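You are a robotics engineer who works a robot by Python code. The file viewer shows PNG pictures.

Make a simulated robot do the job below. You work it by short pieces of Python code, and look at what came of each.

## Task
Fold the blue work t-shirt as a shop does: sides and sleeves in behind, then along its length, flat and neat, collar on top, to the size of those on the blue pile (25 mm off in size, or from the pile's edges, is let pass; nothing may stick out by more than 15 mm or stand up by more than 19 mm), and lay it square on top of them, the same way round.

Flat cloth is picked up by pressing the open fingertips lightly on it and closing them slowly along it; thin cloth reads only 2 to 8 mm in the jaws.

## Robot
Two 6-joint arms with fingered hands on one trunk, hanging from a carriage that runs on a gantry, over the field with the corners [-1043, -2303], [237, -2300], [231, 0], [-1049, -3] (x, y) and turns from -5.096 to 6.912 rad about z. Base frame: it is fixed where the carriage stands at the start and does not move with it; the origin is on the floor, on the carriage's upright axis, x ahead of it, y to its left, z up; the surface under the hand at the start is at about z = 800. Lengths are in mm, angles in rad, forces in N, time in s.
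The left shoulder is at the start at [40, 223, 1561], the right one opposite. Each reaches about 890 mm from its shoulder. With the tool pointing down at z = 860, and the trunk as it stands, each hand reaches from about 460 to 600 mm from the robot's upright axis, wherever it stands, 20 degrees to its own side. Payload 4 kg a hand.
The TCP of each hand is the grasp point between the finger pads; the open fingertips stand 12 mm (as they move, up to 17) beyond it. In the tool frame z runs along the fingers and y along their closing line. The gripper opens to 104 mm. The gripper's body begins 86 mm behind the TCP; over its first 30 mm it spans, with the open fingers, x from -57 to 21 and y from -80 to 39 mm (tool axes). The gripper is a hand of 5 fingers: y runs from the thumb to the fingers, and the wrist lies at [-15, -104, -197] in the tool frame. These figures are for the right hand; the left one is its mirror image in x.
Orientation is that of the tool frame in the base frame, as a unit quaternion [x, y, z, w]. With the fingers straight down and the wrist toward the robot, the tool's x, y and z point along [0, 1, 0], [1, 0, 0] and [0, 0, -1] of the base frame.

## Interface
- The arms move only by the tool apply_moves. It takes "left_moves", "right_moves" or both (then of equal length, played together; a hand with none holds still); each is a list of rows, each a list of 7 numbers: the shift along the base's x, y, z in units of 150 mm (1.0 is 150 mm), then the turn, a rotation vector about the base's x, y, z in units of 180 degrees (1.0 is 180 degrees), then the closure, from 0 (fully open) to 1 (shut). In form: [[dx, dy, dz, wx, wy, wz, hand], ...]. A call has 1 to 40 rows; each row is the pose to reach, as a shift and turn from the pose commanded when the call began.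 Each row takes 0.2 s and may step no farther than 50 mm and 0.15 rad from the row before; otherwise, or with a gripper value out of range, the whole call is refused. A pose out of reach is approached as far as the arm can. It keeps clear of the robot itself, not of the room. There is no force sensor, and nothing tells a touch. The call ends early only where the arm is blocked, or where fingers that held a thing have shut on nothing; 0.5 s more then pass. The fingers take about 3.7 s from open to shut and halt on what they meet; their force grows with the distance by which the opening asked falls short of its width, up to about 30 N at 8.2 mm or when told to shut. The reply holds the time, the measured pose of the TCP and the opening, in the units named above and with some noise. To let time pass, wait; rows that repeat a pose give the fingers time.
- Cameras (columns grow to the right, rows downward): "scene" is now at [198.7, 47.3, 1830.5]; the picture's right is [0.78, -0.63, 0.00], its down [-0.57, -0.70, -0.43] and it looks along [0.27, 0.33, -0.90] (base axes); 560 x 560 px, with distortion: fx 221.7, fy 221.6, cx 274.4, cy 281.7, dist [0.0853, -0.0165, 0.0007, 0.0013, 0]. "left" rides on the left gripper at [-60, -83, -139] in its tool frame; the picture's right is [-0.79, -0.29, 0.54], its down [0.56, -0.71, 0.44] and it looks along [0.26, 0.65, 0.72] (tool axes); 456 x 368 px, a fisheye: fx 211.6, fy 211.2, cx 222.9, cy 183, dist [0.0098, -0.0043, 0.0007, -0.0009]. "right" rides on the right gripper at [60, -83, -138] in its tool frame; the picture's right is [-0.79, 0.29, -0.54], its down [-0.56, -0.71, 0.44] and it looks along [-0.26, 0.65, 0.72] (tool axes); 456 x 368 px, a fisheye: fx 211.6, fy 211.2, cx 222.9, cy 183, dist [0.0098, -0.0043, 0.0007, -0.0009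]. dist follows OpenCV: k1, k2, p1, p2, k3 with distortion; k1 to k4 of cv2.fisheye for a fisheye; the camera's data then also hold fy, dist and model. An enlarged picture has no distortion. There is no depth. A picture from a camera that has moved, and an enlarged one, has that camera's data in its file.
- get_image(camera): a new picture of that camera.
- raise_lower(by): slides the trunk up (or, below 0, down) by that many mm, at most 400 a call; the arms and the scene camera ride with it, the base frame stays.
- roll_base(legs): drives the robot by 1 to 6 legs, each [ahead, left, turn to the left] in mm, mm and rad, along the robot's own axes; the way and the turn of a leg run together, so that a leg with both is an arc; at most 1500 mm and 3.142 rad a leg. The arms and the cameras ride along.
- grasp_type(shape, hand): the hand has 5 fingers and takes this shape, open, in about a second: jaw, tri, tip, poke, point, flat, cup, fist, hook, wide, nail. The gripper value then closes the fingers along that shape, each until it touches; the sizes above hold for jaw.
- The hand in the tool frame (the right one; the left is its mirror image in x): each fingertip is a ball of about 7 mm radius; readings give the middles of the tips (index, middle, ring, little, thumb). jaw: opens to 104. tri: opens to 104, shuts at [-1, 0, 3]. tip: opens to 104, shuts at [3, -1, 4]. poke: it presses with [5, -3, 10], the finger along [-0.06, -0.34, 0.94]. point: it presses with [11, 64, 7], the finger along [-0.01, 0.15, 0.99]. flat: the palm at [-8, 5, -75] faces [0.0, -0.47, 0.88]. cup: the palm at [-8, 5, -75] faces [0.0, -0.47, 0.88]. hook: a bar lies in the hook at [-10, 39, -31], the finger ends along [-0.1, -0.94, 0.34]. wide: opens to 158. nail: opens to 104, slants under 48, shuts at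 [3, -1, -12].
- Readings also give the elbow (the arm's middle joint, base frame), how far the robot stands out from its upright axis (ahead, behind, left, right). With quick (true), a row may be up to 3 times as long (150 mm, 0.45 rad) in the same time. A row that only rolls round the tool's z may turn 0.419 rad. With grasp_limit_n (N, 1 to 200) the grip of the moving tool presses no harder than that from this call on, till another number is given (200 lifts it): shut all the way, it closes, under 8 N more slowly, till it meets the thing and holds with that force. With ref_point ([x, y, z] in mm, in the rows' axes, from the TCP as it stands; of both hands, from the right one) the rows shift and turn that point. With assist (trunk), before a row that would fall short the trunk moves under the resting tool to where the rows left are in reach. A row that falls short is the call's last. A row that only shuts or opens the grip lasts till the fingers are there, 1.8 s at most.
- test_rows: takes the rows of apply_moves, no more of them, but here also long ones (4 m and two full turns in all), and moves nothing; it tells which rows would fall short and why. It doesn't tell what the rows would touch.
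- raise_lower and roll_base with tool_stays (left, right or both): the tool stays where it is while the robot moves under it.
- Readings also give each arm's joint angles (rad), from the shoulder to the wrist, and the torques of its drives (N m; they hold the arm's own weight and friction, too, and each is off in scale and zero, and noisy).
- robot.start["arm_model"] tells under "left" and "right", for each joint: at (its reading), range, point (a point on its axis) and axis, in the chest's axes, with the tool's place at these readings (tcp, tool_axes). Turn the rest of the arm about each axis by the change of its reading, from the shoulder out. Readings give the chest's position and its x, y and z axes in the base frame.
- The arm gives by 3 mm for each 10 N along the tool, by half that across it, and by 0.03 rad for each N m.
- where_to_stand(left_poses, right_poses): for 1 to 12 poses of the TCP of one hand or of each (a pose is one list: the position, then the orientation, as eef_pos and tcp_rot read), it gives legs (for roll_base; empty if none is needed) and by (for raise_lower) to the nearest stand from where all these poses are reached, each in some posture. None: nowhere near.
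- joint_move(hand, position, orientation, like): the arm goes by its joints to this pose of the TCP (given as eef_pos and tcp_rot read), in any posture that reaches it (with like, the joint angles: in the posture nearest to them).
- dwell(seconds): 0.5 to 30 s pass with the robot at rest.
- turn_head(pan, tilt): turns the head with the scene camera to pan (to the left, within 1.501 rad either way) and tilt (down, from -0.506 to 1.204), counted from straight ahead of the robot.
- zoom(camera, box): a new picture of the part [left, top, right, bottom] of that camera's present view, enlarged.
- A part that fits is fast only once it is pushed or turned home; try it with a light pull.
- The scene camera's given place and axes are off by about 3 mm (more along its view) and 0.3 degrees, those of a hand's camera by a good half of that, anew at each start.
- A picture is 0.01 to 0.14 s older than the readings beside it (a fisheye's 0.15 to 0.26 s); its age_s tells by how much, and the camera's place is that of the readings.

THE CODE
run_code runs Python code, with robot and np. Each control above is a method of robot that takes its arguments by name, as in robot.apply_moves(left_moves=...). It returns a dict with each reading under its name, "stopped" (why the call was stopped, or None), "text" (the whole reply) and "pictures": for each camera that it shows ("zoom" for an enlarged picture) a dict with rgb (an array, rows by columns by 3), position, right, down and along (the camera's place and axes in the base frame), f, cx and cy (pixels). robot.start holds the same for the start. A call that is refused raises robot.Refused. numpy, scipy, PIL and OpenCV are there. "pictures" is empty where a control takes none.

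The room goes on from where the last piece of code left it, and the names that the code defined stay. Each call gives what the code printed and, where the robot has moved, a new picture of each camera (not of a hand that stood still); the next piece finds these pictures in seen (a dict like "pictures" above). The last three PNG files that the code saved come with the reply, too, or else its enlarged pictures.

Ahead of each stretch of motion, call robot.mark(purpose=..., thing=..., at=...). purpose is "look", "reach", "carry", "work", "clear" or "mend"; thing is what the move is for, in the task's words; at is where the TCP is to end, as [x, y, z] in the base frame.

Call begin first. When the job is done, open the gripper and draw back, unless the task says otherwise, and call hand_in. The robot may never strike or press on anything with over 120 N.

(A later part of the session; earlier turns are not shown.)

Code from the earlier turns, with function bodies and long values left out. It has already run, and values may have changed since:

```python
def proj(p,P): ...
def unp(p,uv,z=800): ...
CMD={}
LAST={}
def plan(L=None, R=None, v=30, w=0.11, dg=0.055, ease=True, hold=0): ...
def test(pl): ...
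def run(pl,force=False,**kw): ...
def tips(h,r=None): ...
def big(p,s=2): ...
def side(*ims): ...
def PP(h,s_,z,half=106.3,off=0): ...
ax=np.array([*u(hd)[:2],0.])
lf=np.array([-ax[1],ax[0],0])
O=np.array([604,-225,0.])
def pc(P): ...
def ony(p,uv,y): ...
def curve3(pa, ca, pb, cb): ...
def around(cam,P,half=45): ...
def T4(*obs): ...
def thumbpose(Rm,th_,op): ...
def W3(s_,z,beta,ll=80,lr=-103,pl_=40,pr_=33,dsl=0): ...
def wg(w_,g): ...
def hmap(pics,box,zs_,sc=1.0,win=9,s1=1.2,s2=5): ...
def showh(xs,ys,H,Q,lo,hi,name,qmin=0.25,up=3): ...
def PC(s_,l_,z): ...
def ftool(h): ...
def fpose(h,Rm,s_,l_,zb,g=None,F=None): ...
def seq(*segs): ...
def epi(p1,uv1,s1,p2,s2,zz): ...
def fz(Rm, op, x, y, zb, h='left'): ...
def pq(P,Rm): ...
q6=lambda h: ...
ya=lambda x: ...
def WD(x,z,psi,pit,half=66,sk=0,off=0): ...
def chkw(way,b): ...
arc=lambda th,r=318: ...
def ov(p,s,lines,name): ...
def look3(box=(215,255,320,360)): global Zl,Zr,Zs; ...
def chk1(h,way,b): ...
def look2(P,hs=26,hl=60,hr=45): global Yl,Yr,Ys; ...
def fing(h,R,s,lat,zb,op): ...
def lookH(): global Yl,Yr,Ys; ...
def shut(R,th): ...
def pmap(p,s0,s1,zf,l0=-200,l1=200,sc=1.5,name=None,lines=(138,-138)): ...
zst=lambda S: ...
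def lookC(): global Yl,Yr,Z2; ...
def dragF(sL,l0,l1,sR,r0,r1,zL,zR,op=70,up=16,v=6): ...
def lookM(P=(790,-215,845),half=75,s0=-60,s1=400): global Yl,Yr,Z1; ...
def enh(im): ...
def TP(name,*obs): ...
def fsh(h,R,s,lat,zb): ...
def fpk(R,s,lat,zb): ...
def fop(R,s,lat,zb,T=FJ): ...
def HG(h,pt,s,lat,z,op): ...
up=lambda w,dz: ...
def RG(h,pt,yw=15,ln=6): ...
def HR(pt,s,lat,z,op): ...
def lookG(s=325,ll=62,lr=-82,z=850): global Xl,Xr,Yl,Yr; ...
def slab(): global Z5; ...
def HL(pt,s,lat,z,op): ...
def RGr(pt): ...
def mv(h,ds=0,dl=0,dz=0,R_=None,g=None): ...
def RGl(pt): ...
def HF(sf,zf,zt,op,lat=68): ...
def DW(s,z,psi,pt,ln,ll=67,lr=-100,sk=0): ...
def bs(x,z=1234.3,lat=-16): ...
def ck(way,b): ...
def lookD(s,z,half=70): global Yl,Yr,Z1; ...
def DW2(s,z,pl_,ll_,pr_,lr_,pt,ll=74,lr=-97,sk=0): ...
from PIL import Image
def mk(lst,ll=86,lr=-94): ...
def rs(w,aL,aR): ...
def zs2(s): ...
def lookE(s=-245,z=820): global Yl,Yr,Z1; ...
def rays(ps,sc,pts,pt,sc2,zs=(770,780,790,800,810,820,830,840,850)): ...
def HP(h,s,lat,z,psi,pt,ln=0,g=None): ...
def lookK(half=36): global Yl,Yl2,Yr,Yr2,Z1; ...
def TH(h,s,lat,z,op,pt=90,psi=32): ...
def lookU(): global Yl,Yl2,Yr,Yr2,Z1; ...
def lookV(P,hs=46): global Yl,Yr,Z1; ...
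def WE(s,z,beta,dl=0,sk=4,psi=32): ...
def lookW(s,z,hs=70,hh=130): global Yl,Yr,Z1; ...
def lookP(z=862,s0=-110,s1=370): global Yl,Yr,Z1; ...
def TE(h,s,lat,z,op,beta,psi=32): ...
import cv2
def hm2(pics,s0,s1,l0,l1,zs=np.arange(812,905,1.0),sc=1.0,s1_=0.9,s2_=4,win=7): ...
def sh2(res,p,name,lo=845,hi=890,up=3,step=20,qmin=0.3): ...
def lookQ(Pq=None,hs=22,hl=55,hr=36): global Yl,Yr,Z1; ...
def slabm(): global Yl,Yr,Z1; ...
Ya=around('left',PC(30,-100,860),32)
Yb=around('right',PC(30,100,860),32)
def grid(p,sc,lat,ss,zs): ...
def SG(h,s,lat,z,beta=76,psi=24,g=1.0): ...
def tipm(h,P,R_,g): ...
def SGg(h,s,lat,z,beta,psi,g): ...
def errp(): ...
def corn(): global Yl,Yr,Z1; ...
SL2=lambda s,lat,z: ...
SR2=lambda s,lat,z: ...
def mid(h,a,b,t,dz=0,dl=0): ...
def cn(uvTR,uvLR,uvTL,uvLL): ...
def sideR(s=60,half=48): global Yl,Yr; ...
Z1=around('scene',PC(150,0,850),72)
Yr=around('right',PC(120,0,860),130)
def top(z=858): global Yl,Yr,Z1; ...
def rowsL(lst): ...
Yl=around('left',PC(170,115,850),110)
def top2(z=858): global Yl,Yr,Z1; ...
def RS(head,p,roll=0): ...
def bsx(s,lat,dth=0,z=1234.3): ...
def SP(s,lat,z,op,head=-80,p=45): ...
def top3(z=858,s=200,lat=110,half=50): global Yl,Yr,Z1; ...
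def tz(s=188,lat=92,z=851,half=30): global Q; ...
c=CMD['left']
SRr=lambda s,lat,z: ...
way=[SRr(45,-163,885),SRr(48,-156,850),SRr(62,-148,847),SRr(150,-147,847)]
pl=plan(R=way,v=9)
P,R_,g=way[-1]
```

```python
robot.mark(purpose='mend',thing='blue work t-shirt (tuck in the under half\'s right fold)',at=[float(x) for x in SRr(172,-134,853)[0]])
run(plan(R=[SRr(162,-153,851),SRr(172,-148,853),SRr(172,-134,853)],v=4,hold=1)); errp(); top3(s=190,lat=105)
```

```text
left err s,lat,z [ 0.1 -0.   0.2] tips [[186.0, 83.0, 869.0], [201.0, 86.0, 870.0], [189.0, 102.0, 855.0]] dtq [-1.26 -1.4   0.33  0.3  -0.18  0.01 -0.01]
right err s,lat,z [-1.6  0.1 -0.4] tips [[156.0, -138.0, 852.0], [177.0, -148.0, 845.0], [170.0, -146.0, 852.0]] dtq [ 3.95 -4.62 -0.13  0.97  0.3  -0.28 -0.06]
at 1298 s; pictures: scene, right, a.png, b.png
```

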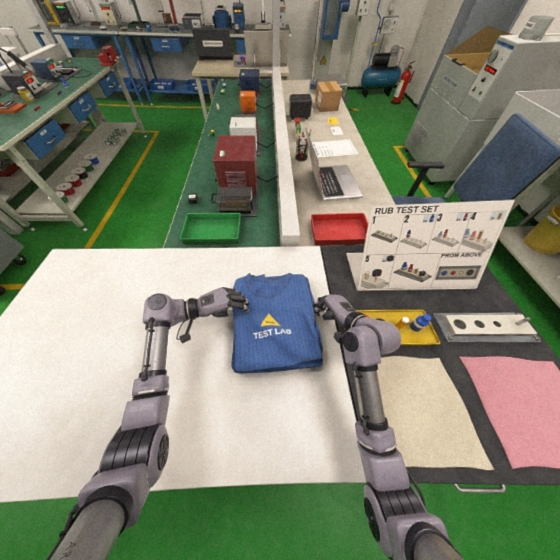

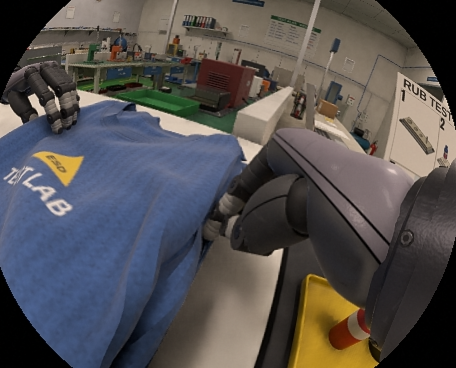

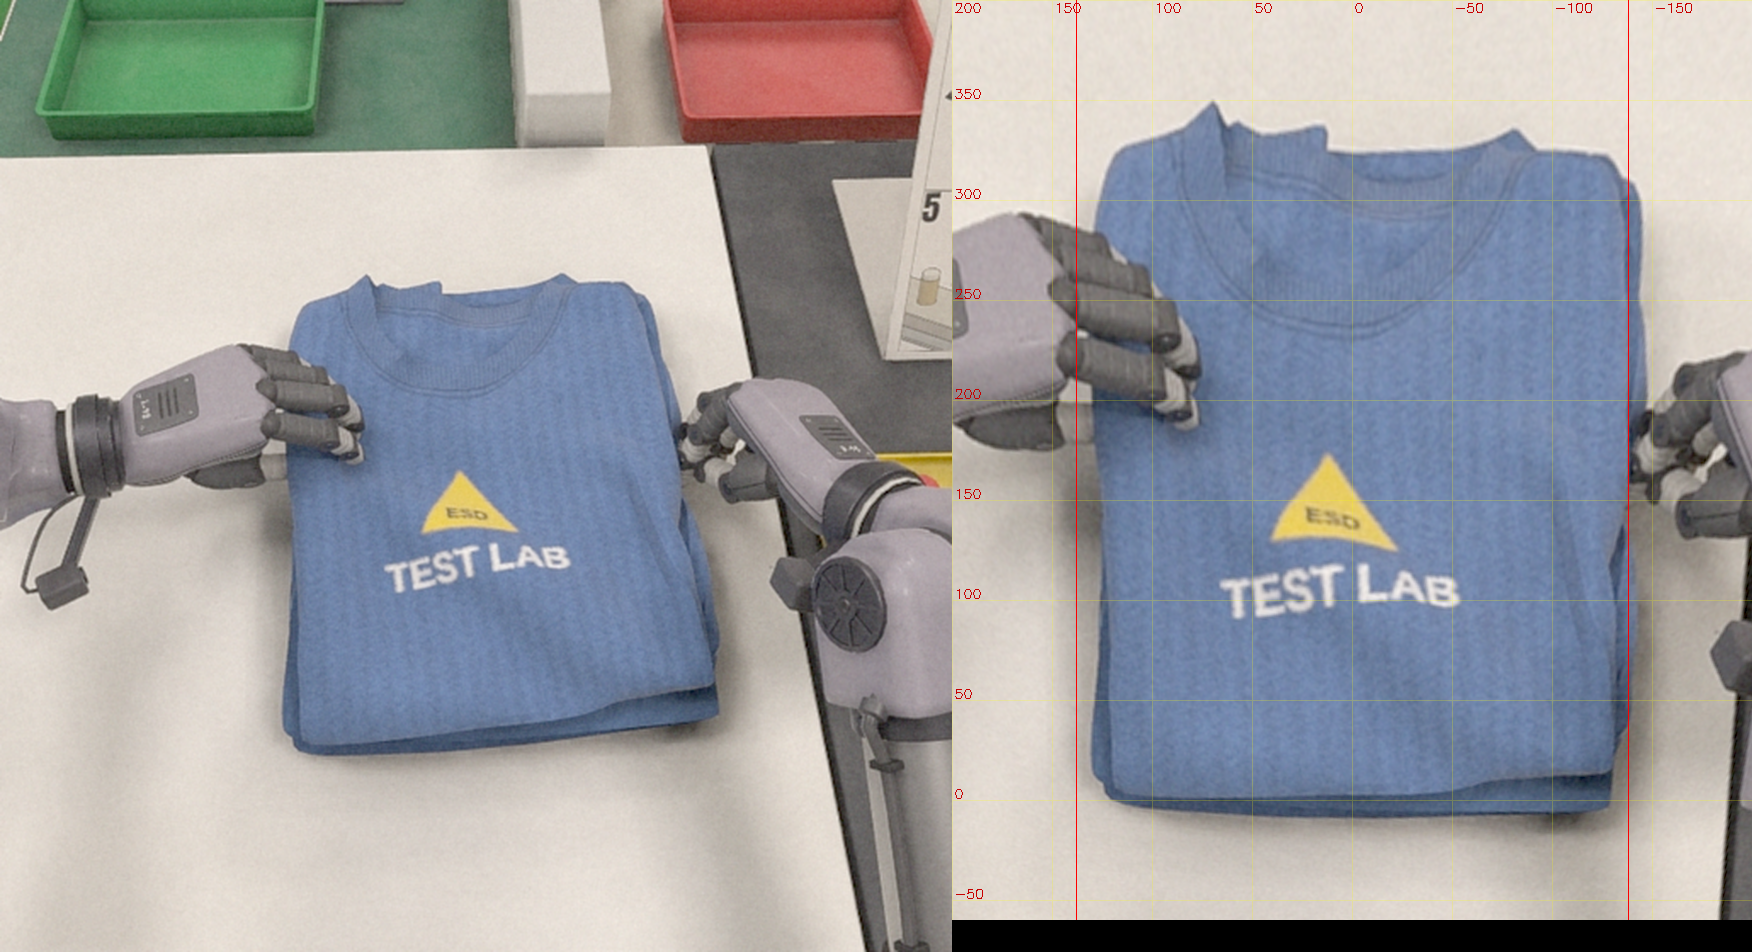

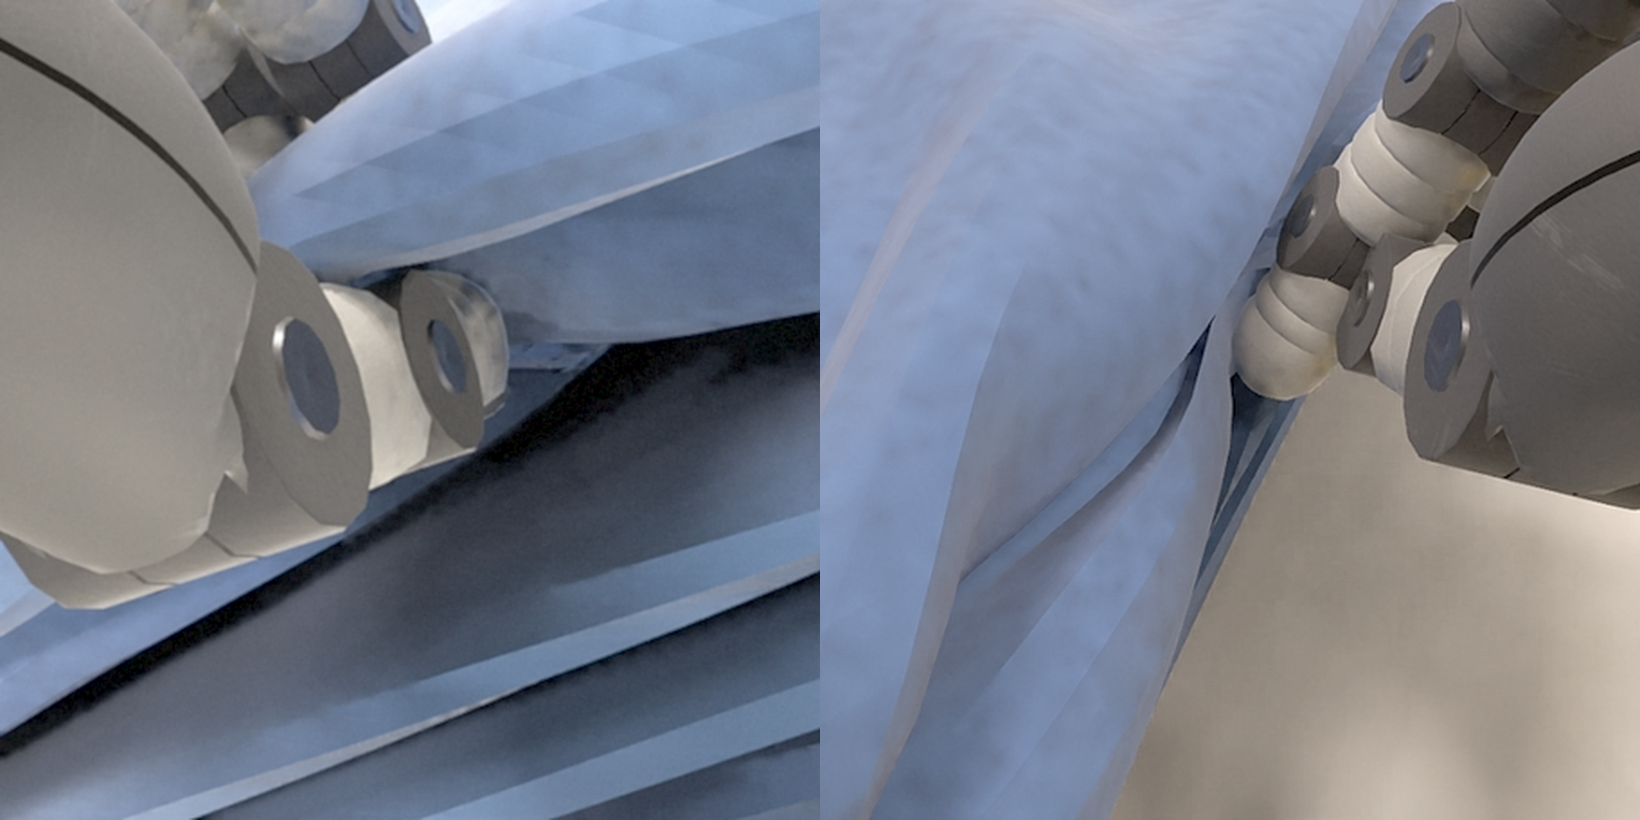

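```python
run(plan(R=[SRr(180,-150,855),SRr(205,-160,858)],v=7,hold=1)); errp(); top3(s=190,lat=105)
```

```text
left err s,lat,z [-0.1 -0.1  0.2] tips [[185.0, 83.0, 869.0], [201.0, 86.0, 870.0], [189.0, 102.0, 855.0]] dtq [-0.9  -1.3   0.06  0.22 -0.21 -0.04  0.01]
right err s,lat,z [-1.6 -0.4 -0.6] tips [[192.0, -163.0, 857.0], [210.0, -173.0, 850.0], [201.0, -172.0, 855.0]] dtq [ 5.54 -3.19 -0.22 -0.02  0.19 -0.13  0.08]
at 1300 s; pictures: scene, right, a.png, b.png
```

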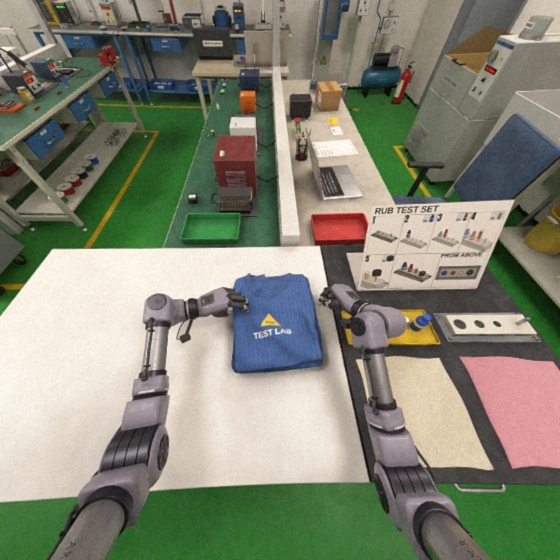

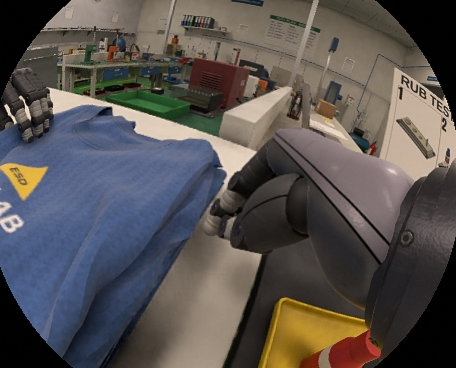

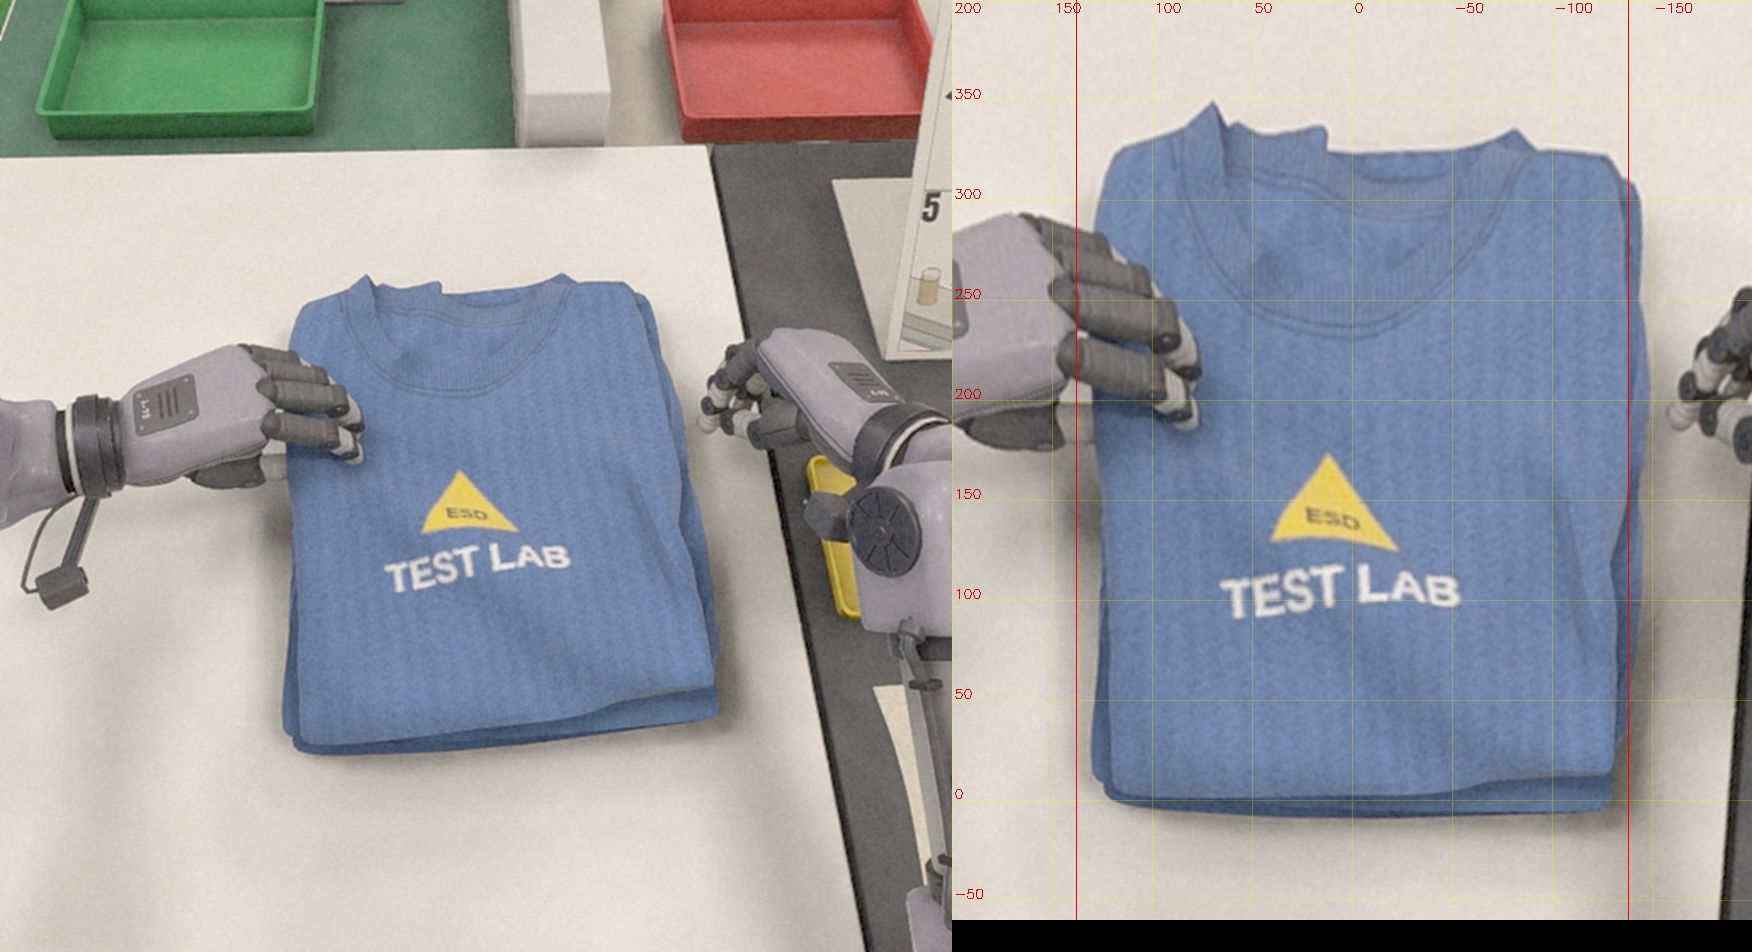

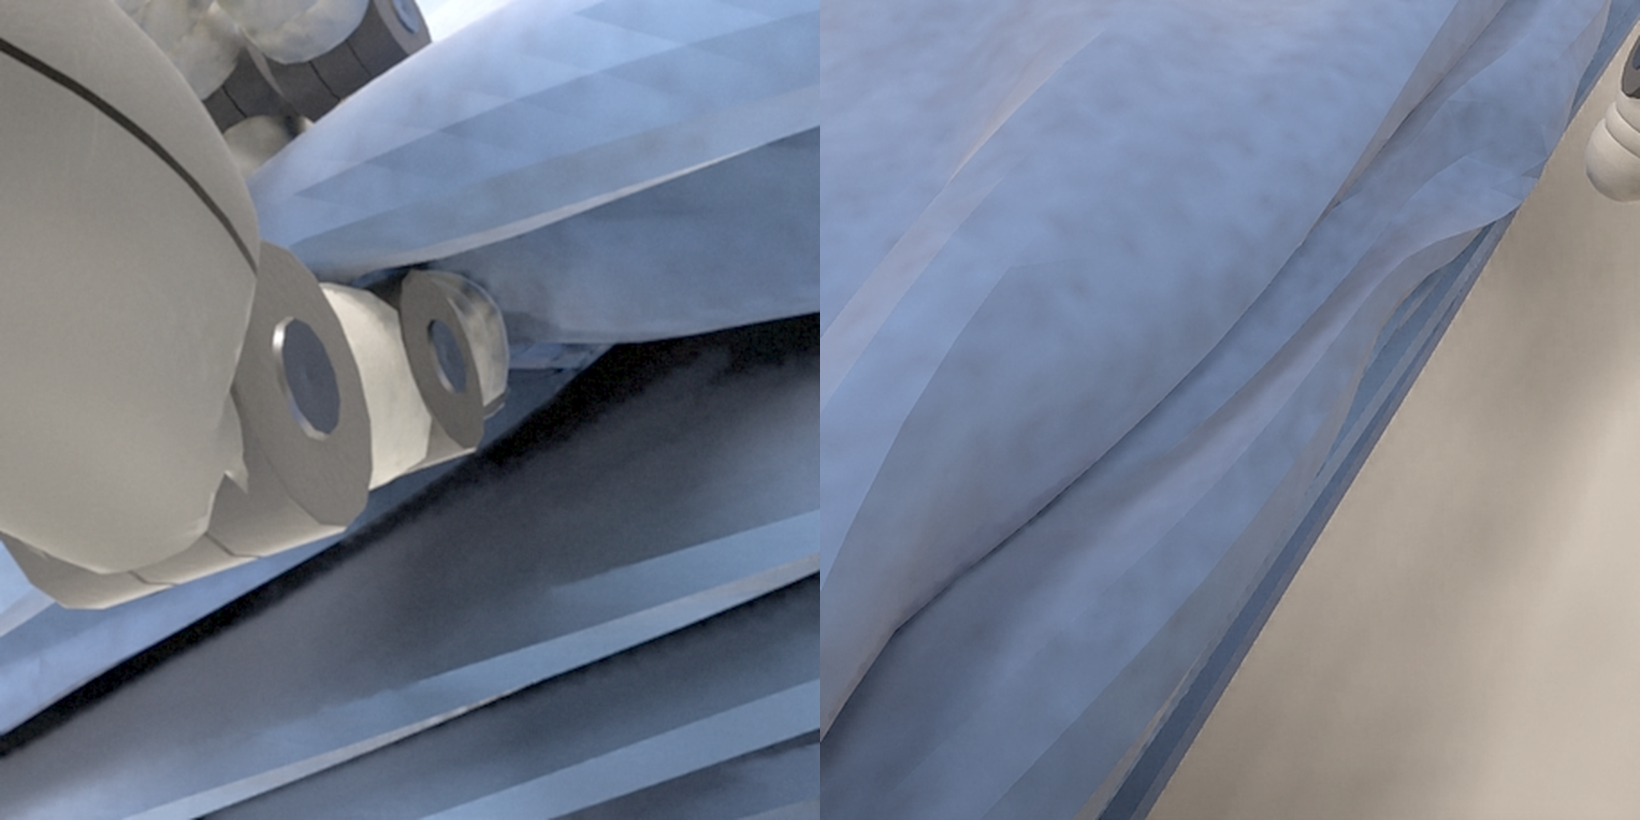

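```python
way=[SRr(222,-156,854),SRr(222,-134,853),SRr(222,-134,853.1),SRr(216,-160,856),SRr(130,-162,856),SRr(120,-154,853),SRr(120,-132,853),SRr(120,-132,853.1),SRr(112,-160,860),SRr(90,-168,885)]
pl=plan(R=way,v=6); print(test(pl),len(pl['right']))
run(pl); errp(); top3(s=190,lat=105)
```

```text
['every row is in reach'] 44
left err s,lat,z [-0.1 -0.1  0.2] tips [[185.0, 83.0, 869.0], [201.0, 86.0, 870.0], [189.0, 102.0, 855.0]] dtq [-1.45 -1.56  0.09  0.54 -0.25  0.    0.03]
right err s,lat,z [-1.6  0.  -0.1] tips [[78.0, -170.0, 883.0], [93.0, -181.0, 876.0], [84.0, -182.0, 884.0]] dtq [ 1.01 -1.1   0.6   0.21  0.04 -0.1   0.09]
at 1310 s; pictures: scene, right, a.png, b.png
```

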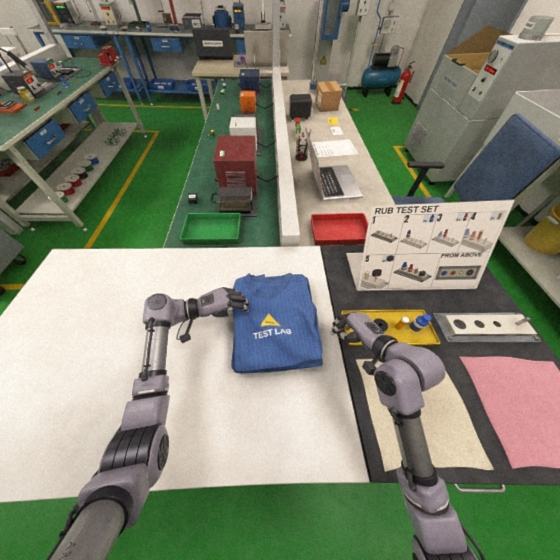

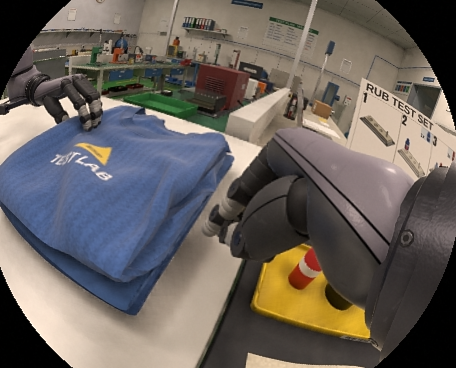

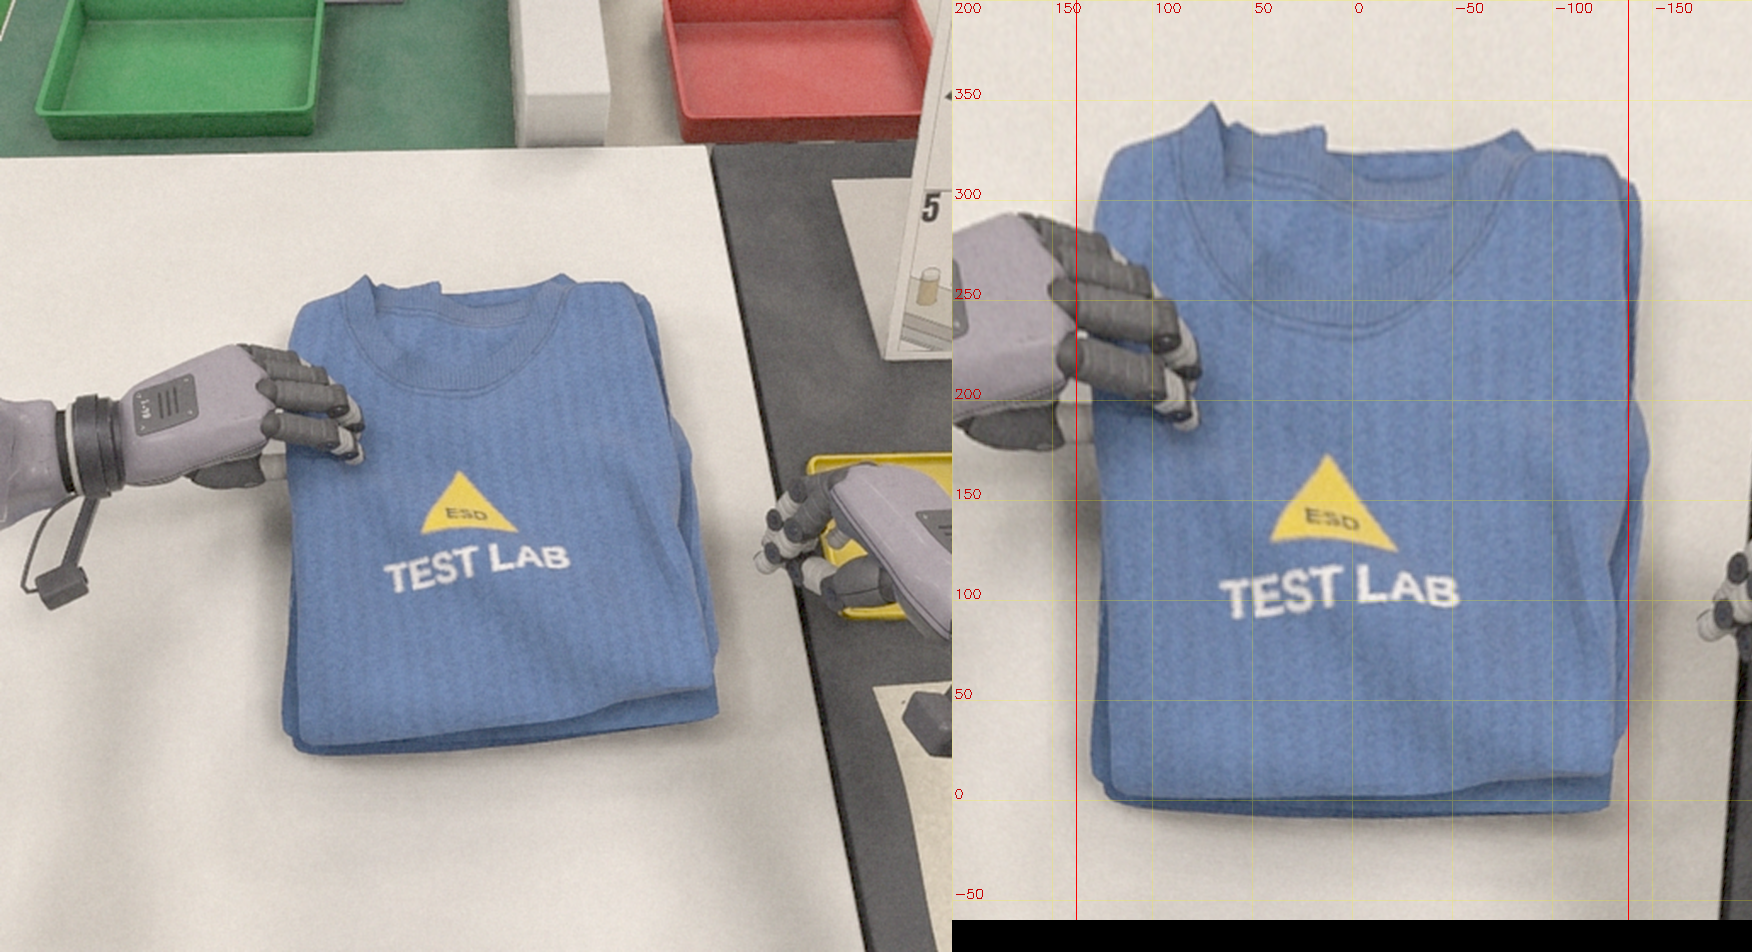

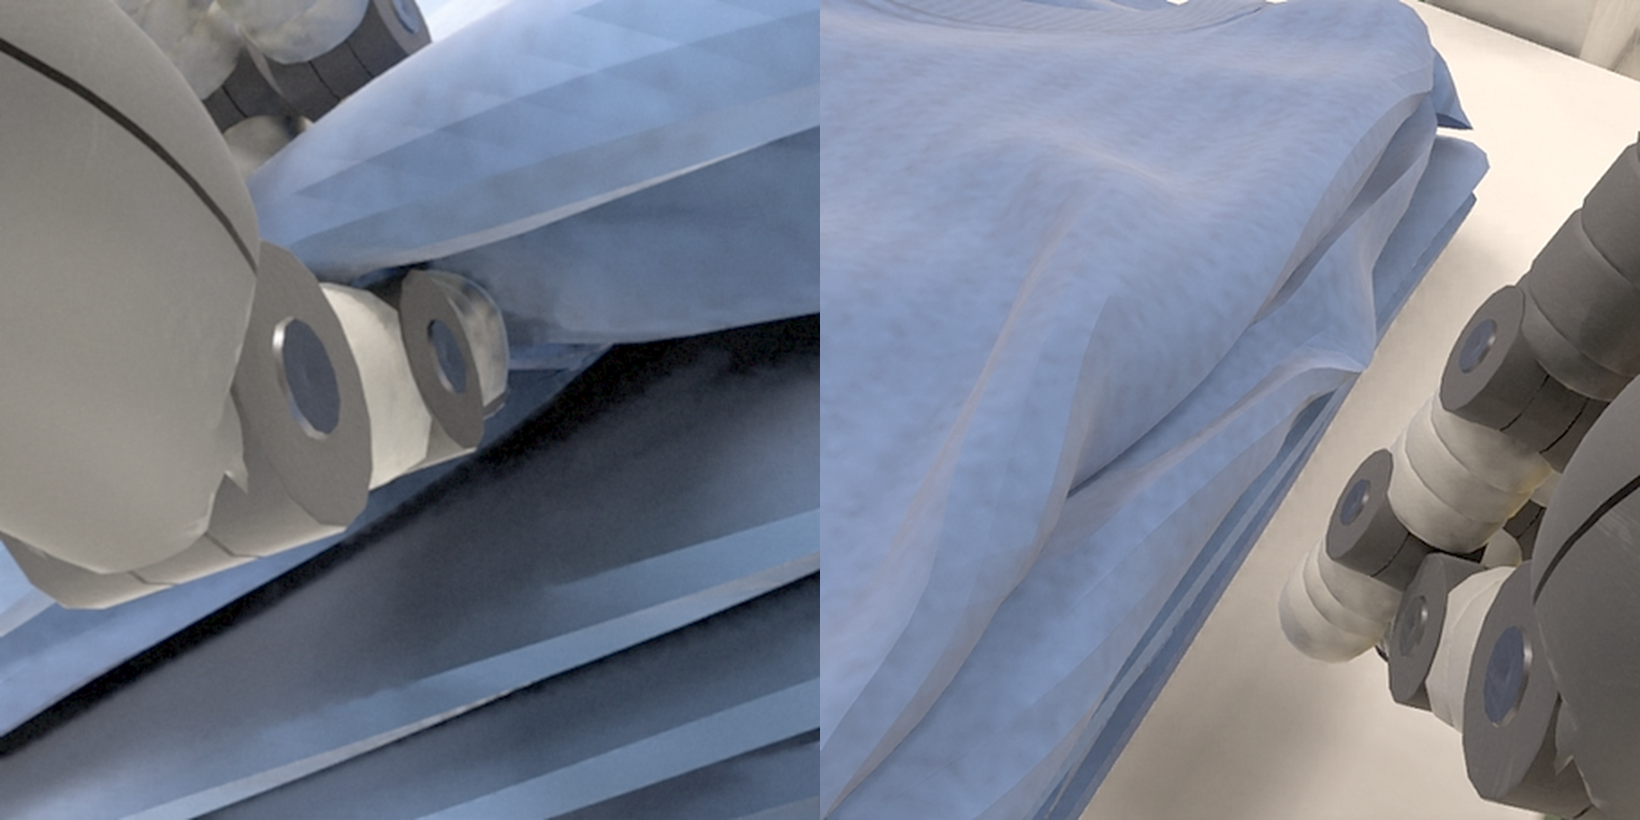

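```python
TP('point',(Z1,(692,448),1.7),(Yr,(1370-820,370),1.8)); TP('slab far right',(Z1,(651,305),1.7),(Yr,(1487-820,158),1.8))
way=[SP(189,103,854,42),SP(189,122,851,52),SP(189,150,851,56),SP(185,205,852,60,-82,31)]
pl=plan(L=way,v=7,w=0.05,dg=0.04); print(test(pl))
robot.mark(purpose='clear',thing='blue work t-shirt',at=[float(x) for x in way[-1][0]])
run(pl,grasp_limit_n=200); errp()
Z1=around('scene',PC(165,0,850),100)
side(big(Z1,1.7),pmap(Z1,-60,400,860,sc=2.0)).save('/tmp/a.png')
def prof(lat=(115,-115)):
    global Ya,Yb
    Ya=around('left',PC(255,0,868),62); Yb=around('left',PC(60,0,868),62)
    print('cam',pc(Ya['position']))
    side(grid(Ya,1.9,lat[1],range(0,351,25),(860,870,880,890)),grid(Yb,1.9,lat[1],range(0,351,25),(860,870,880,890))).save('/tmp/b.png')
prof()
```

```text
point base [ 793.8 -362.8  846.5] pile [ 178.9 -151.6  846.5] e 4.1
slab far right base [ 925.1 -349.3  837.8] pile [ 310.9 -148.   837.8] e 3.7
['every row is in reach']
left err s,lat,z [-0.1  0.2 -0. ] tips [[181.0, 164.0, 916.0], [200.0, 166.0, 916.0], [185.0, 205.0, 852.0]] dtq [ 0.28  0.61  0.15  0.13  0.28 -0.28  0.09]
right err s,lat,z [-1.6  0.2 -0.3] tips [[83.0, -168.0, 882.0], [92.0, -181.0, 876.0], [82.0, -182.0, 882.0]] dtq [ 1.47 -1.04 -0.06  0.3   0.14 -0.15  0.02]
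cam [104.6 340.3 886.4]
at 1316 s; pictures: scene, left, a.png, b.png
```

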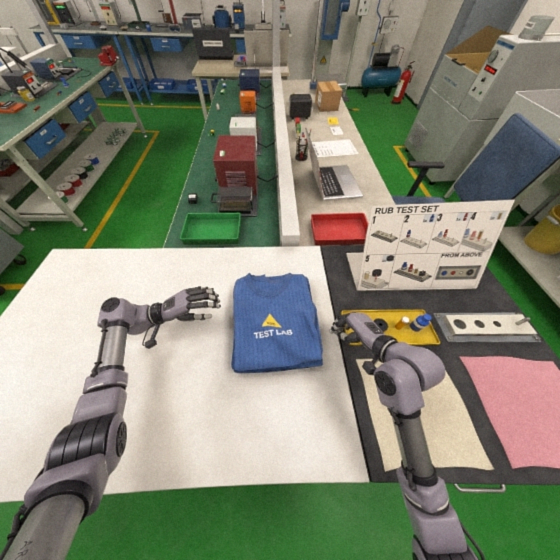

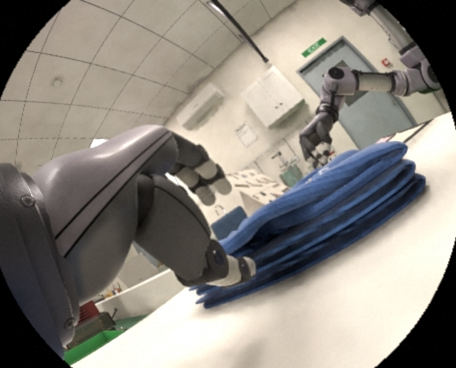

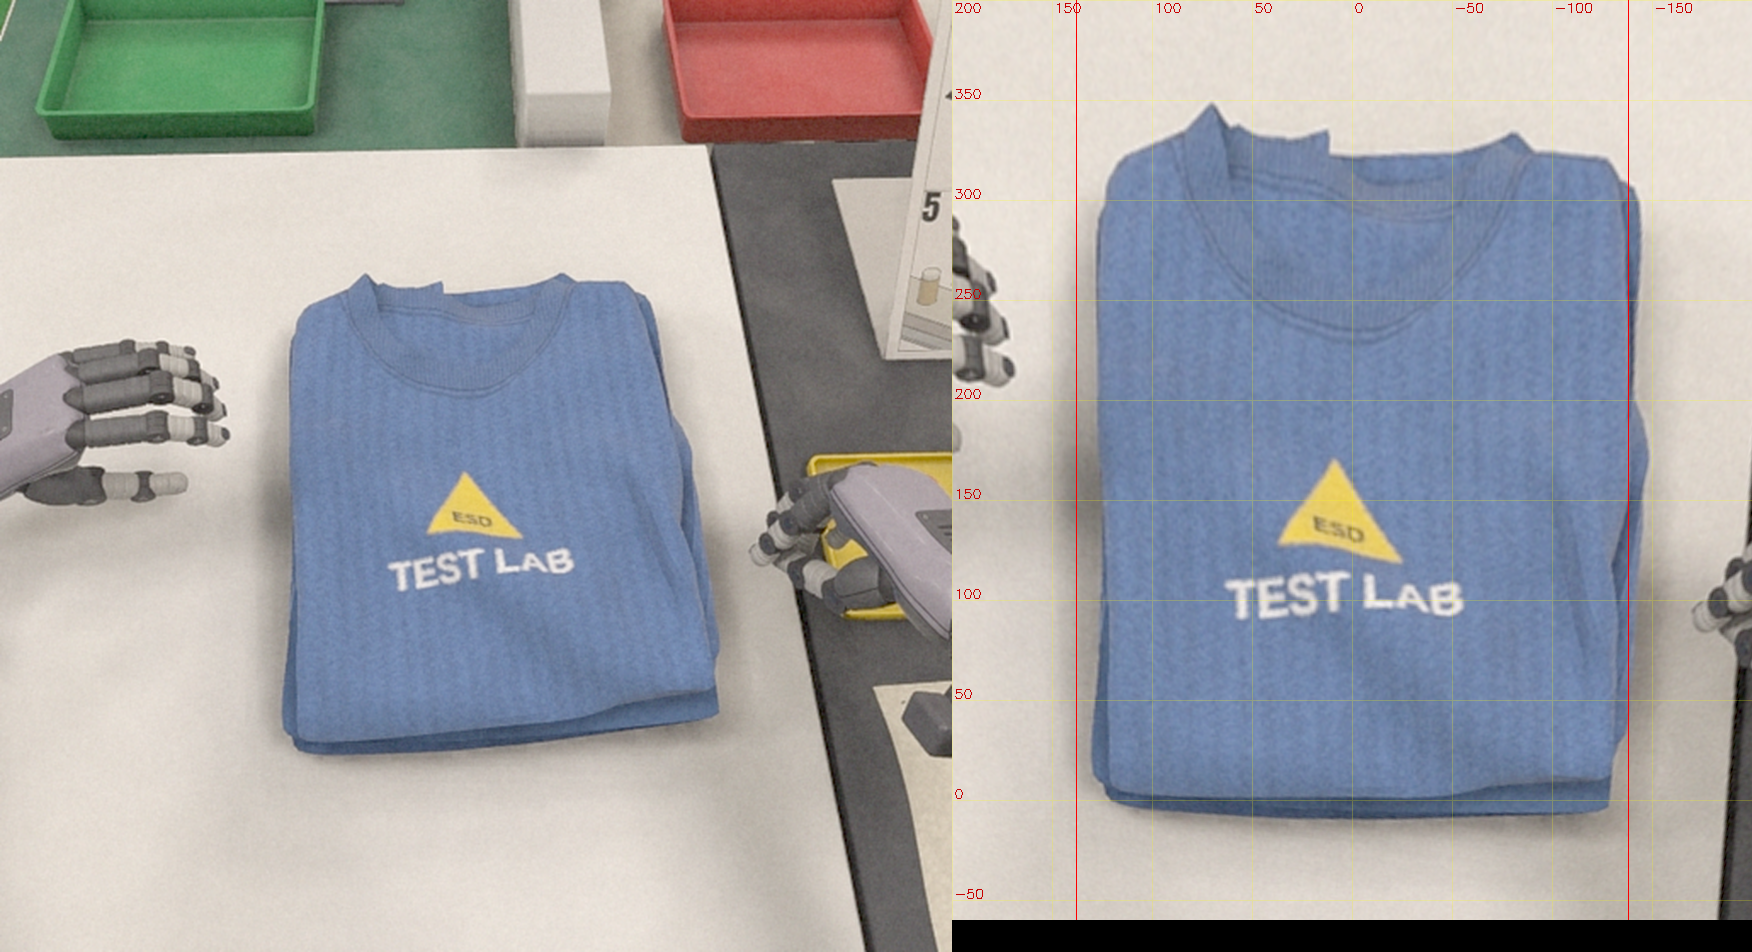

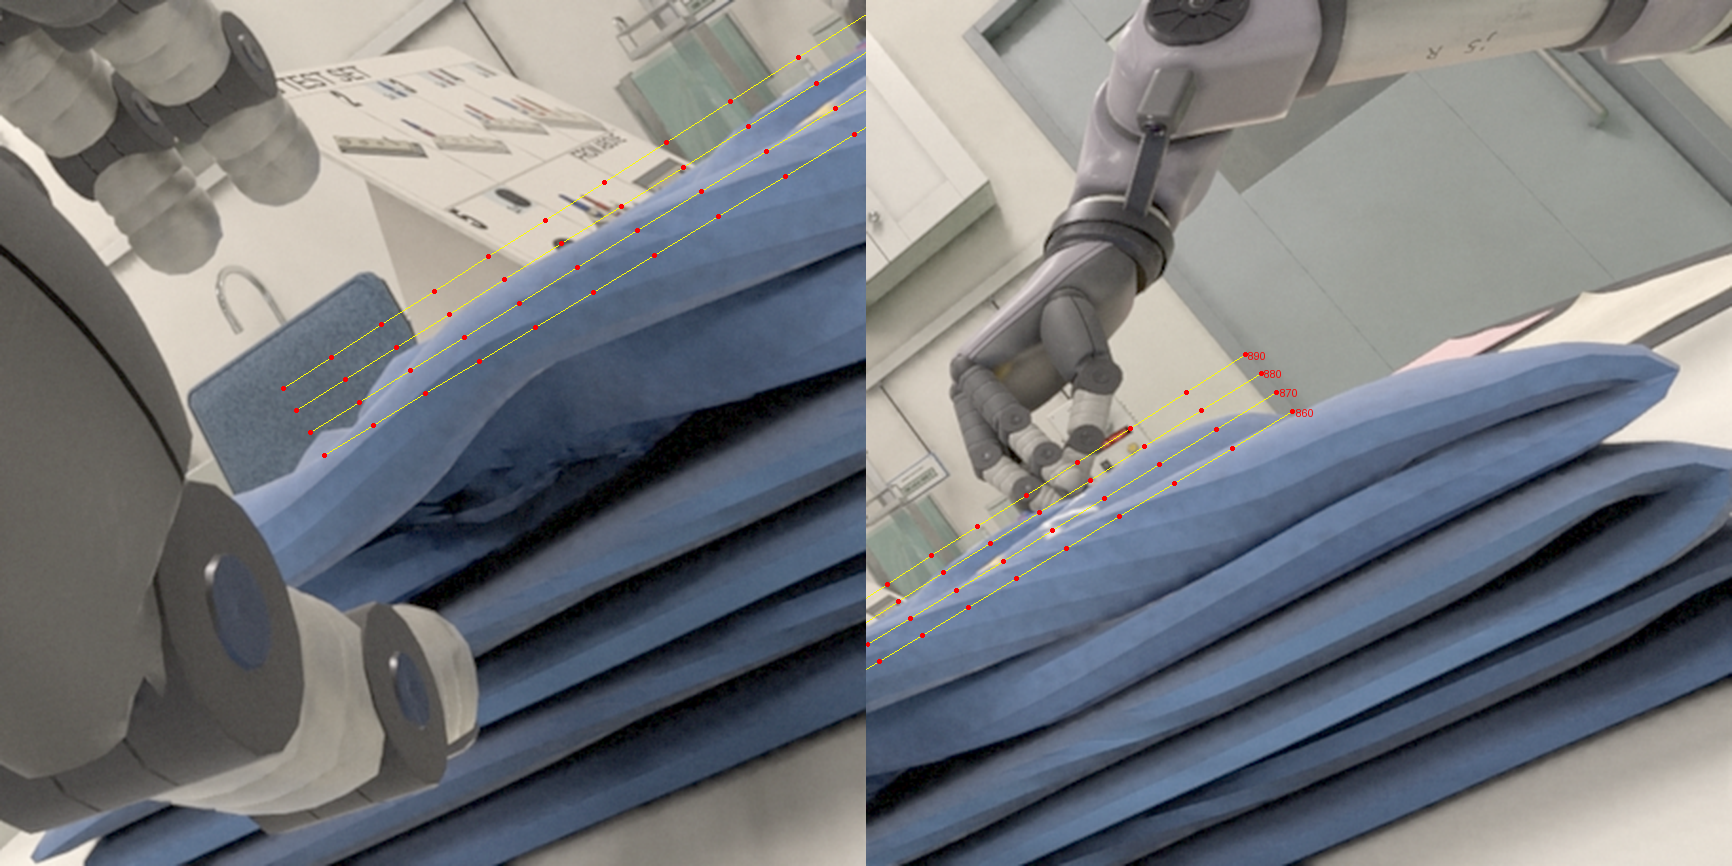

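```python
def elev(pics,lat,s0=-20,s1=370,z0=825,z1=900,sc=4.2):
    ss=np.arange(s1,s0,-1/sc); zs=np.arange(z1,z0,-1/sc); Zz,S=np.meshgrid(zs,ss,indexing='ij')
    P=np.array([O[0],O[1],0.])+S[...,None]*ax+lat*lf; P[...,2]=Zz
    out=np.zeros(S.shape+(3,),'uint8'); best=np.full(S.shape,-1e9)
    for p in pics:
        uv=proj(p,P).astype(np.float32); H,W=p['rgb'].shape[:2]
        m=np.minimum(np.minimum(uv[...,0],W-uv[...,0]),np.minimum(uv[...,1],H-uv[...,1]))
        im=cv2.remap(p['rgb'],uv[...,0],uv[...,1],cv2.INTER_CUBIC); k=(m>best); out[k]=im[k]; best[k]=m[k]
    out=(255*(out/255.)**0.8).astype('uint8'); o=out.copy()
    for z in range(840,z1,10): cv2.line(o,(0,int((z1-z)*sc)),(o.shape[1],int((z1-z)*sc)),(255,255,0),1)
    for s in range(0,s1,50): cv2.line(o,(int((s1-s)*sc),0),(int((s1-s)*sc),o.shape[0]),(255,255,0),1)
    out=cv2.addWeighted(out,0.65,o,0.35,0)
    for z in range(840,z1,10): cv2.putText(out,str(z),(2,int((z1-z)*sc)-2),0,0.45,(200,0,0),1)
    for s in range(0,s1,50): cv2.putText(out,str(s),(int((s1-s)*sc)+2,12),0,0.45,(200,0,0),1)
    cv2.putText(out,'lat %d'%lat,(60,30),0,0.7,(200,0,0),2)
    return out
def profile(lats=(115,0,-115)):
    global PP
    PP=[around('left',PC(s,115,865),h) for s,h in((330,36),(250,40),(170,44),(90,44),(10,44))]
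    Image.fromarray(np.vstack([elev(PP,l) for l in lats])).save('/tmp/b.png')
profile()
Z2=around('scene',PC(300,-5,862),56); big(Z2,1.9).save('/tmp/a.png')
```

```text
at 1316 s; pictures: b.png, a.png
```

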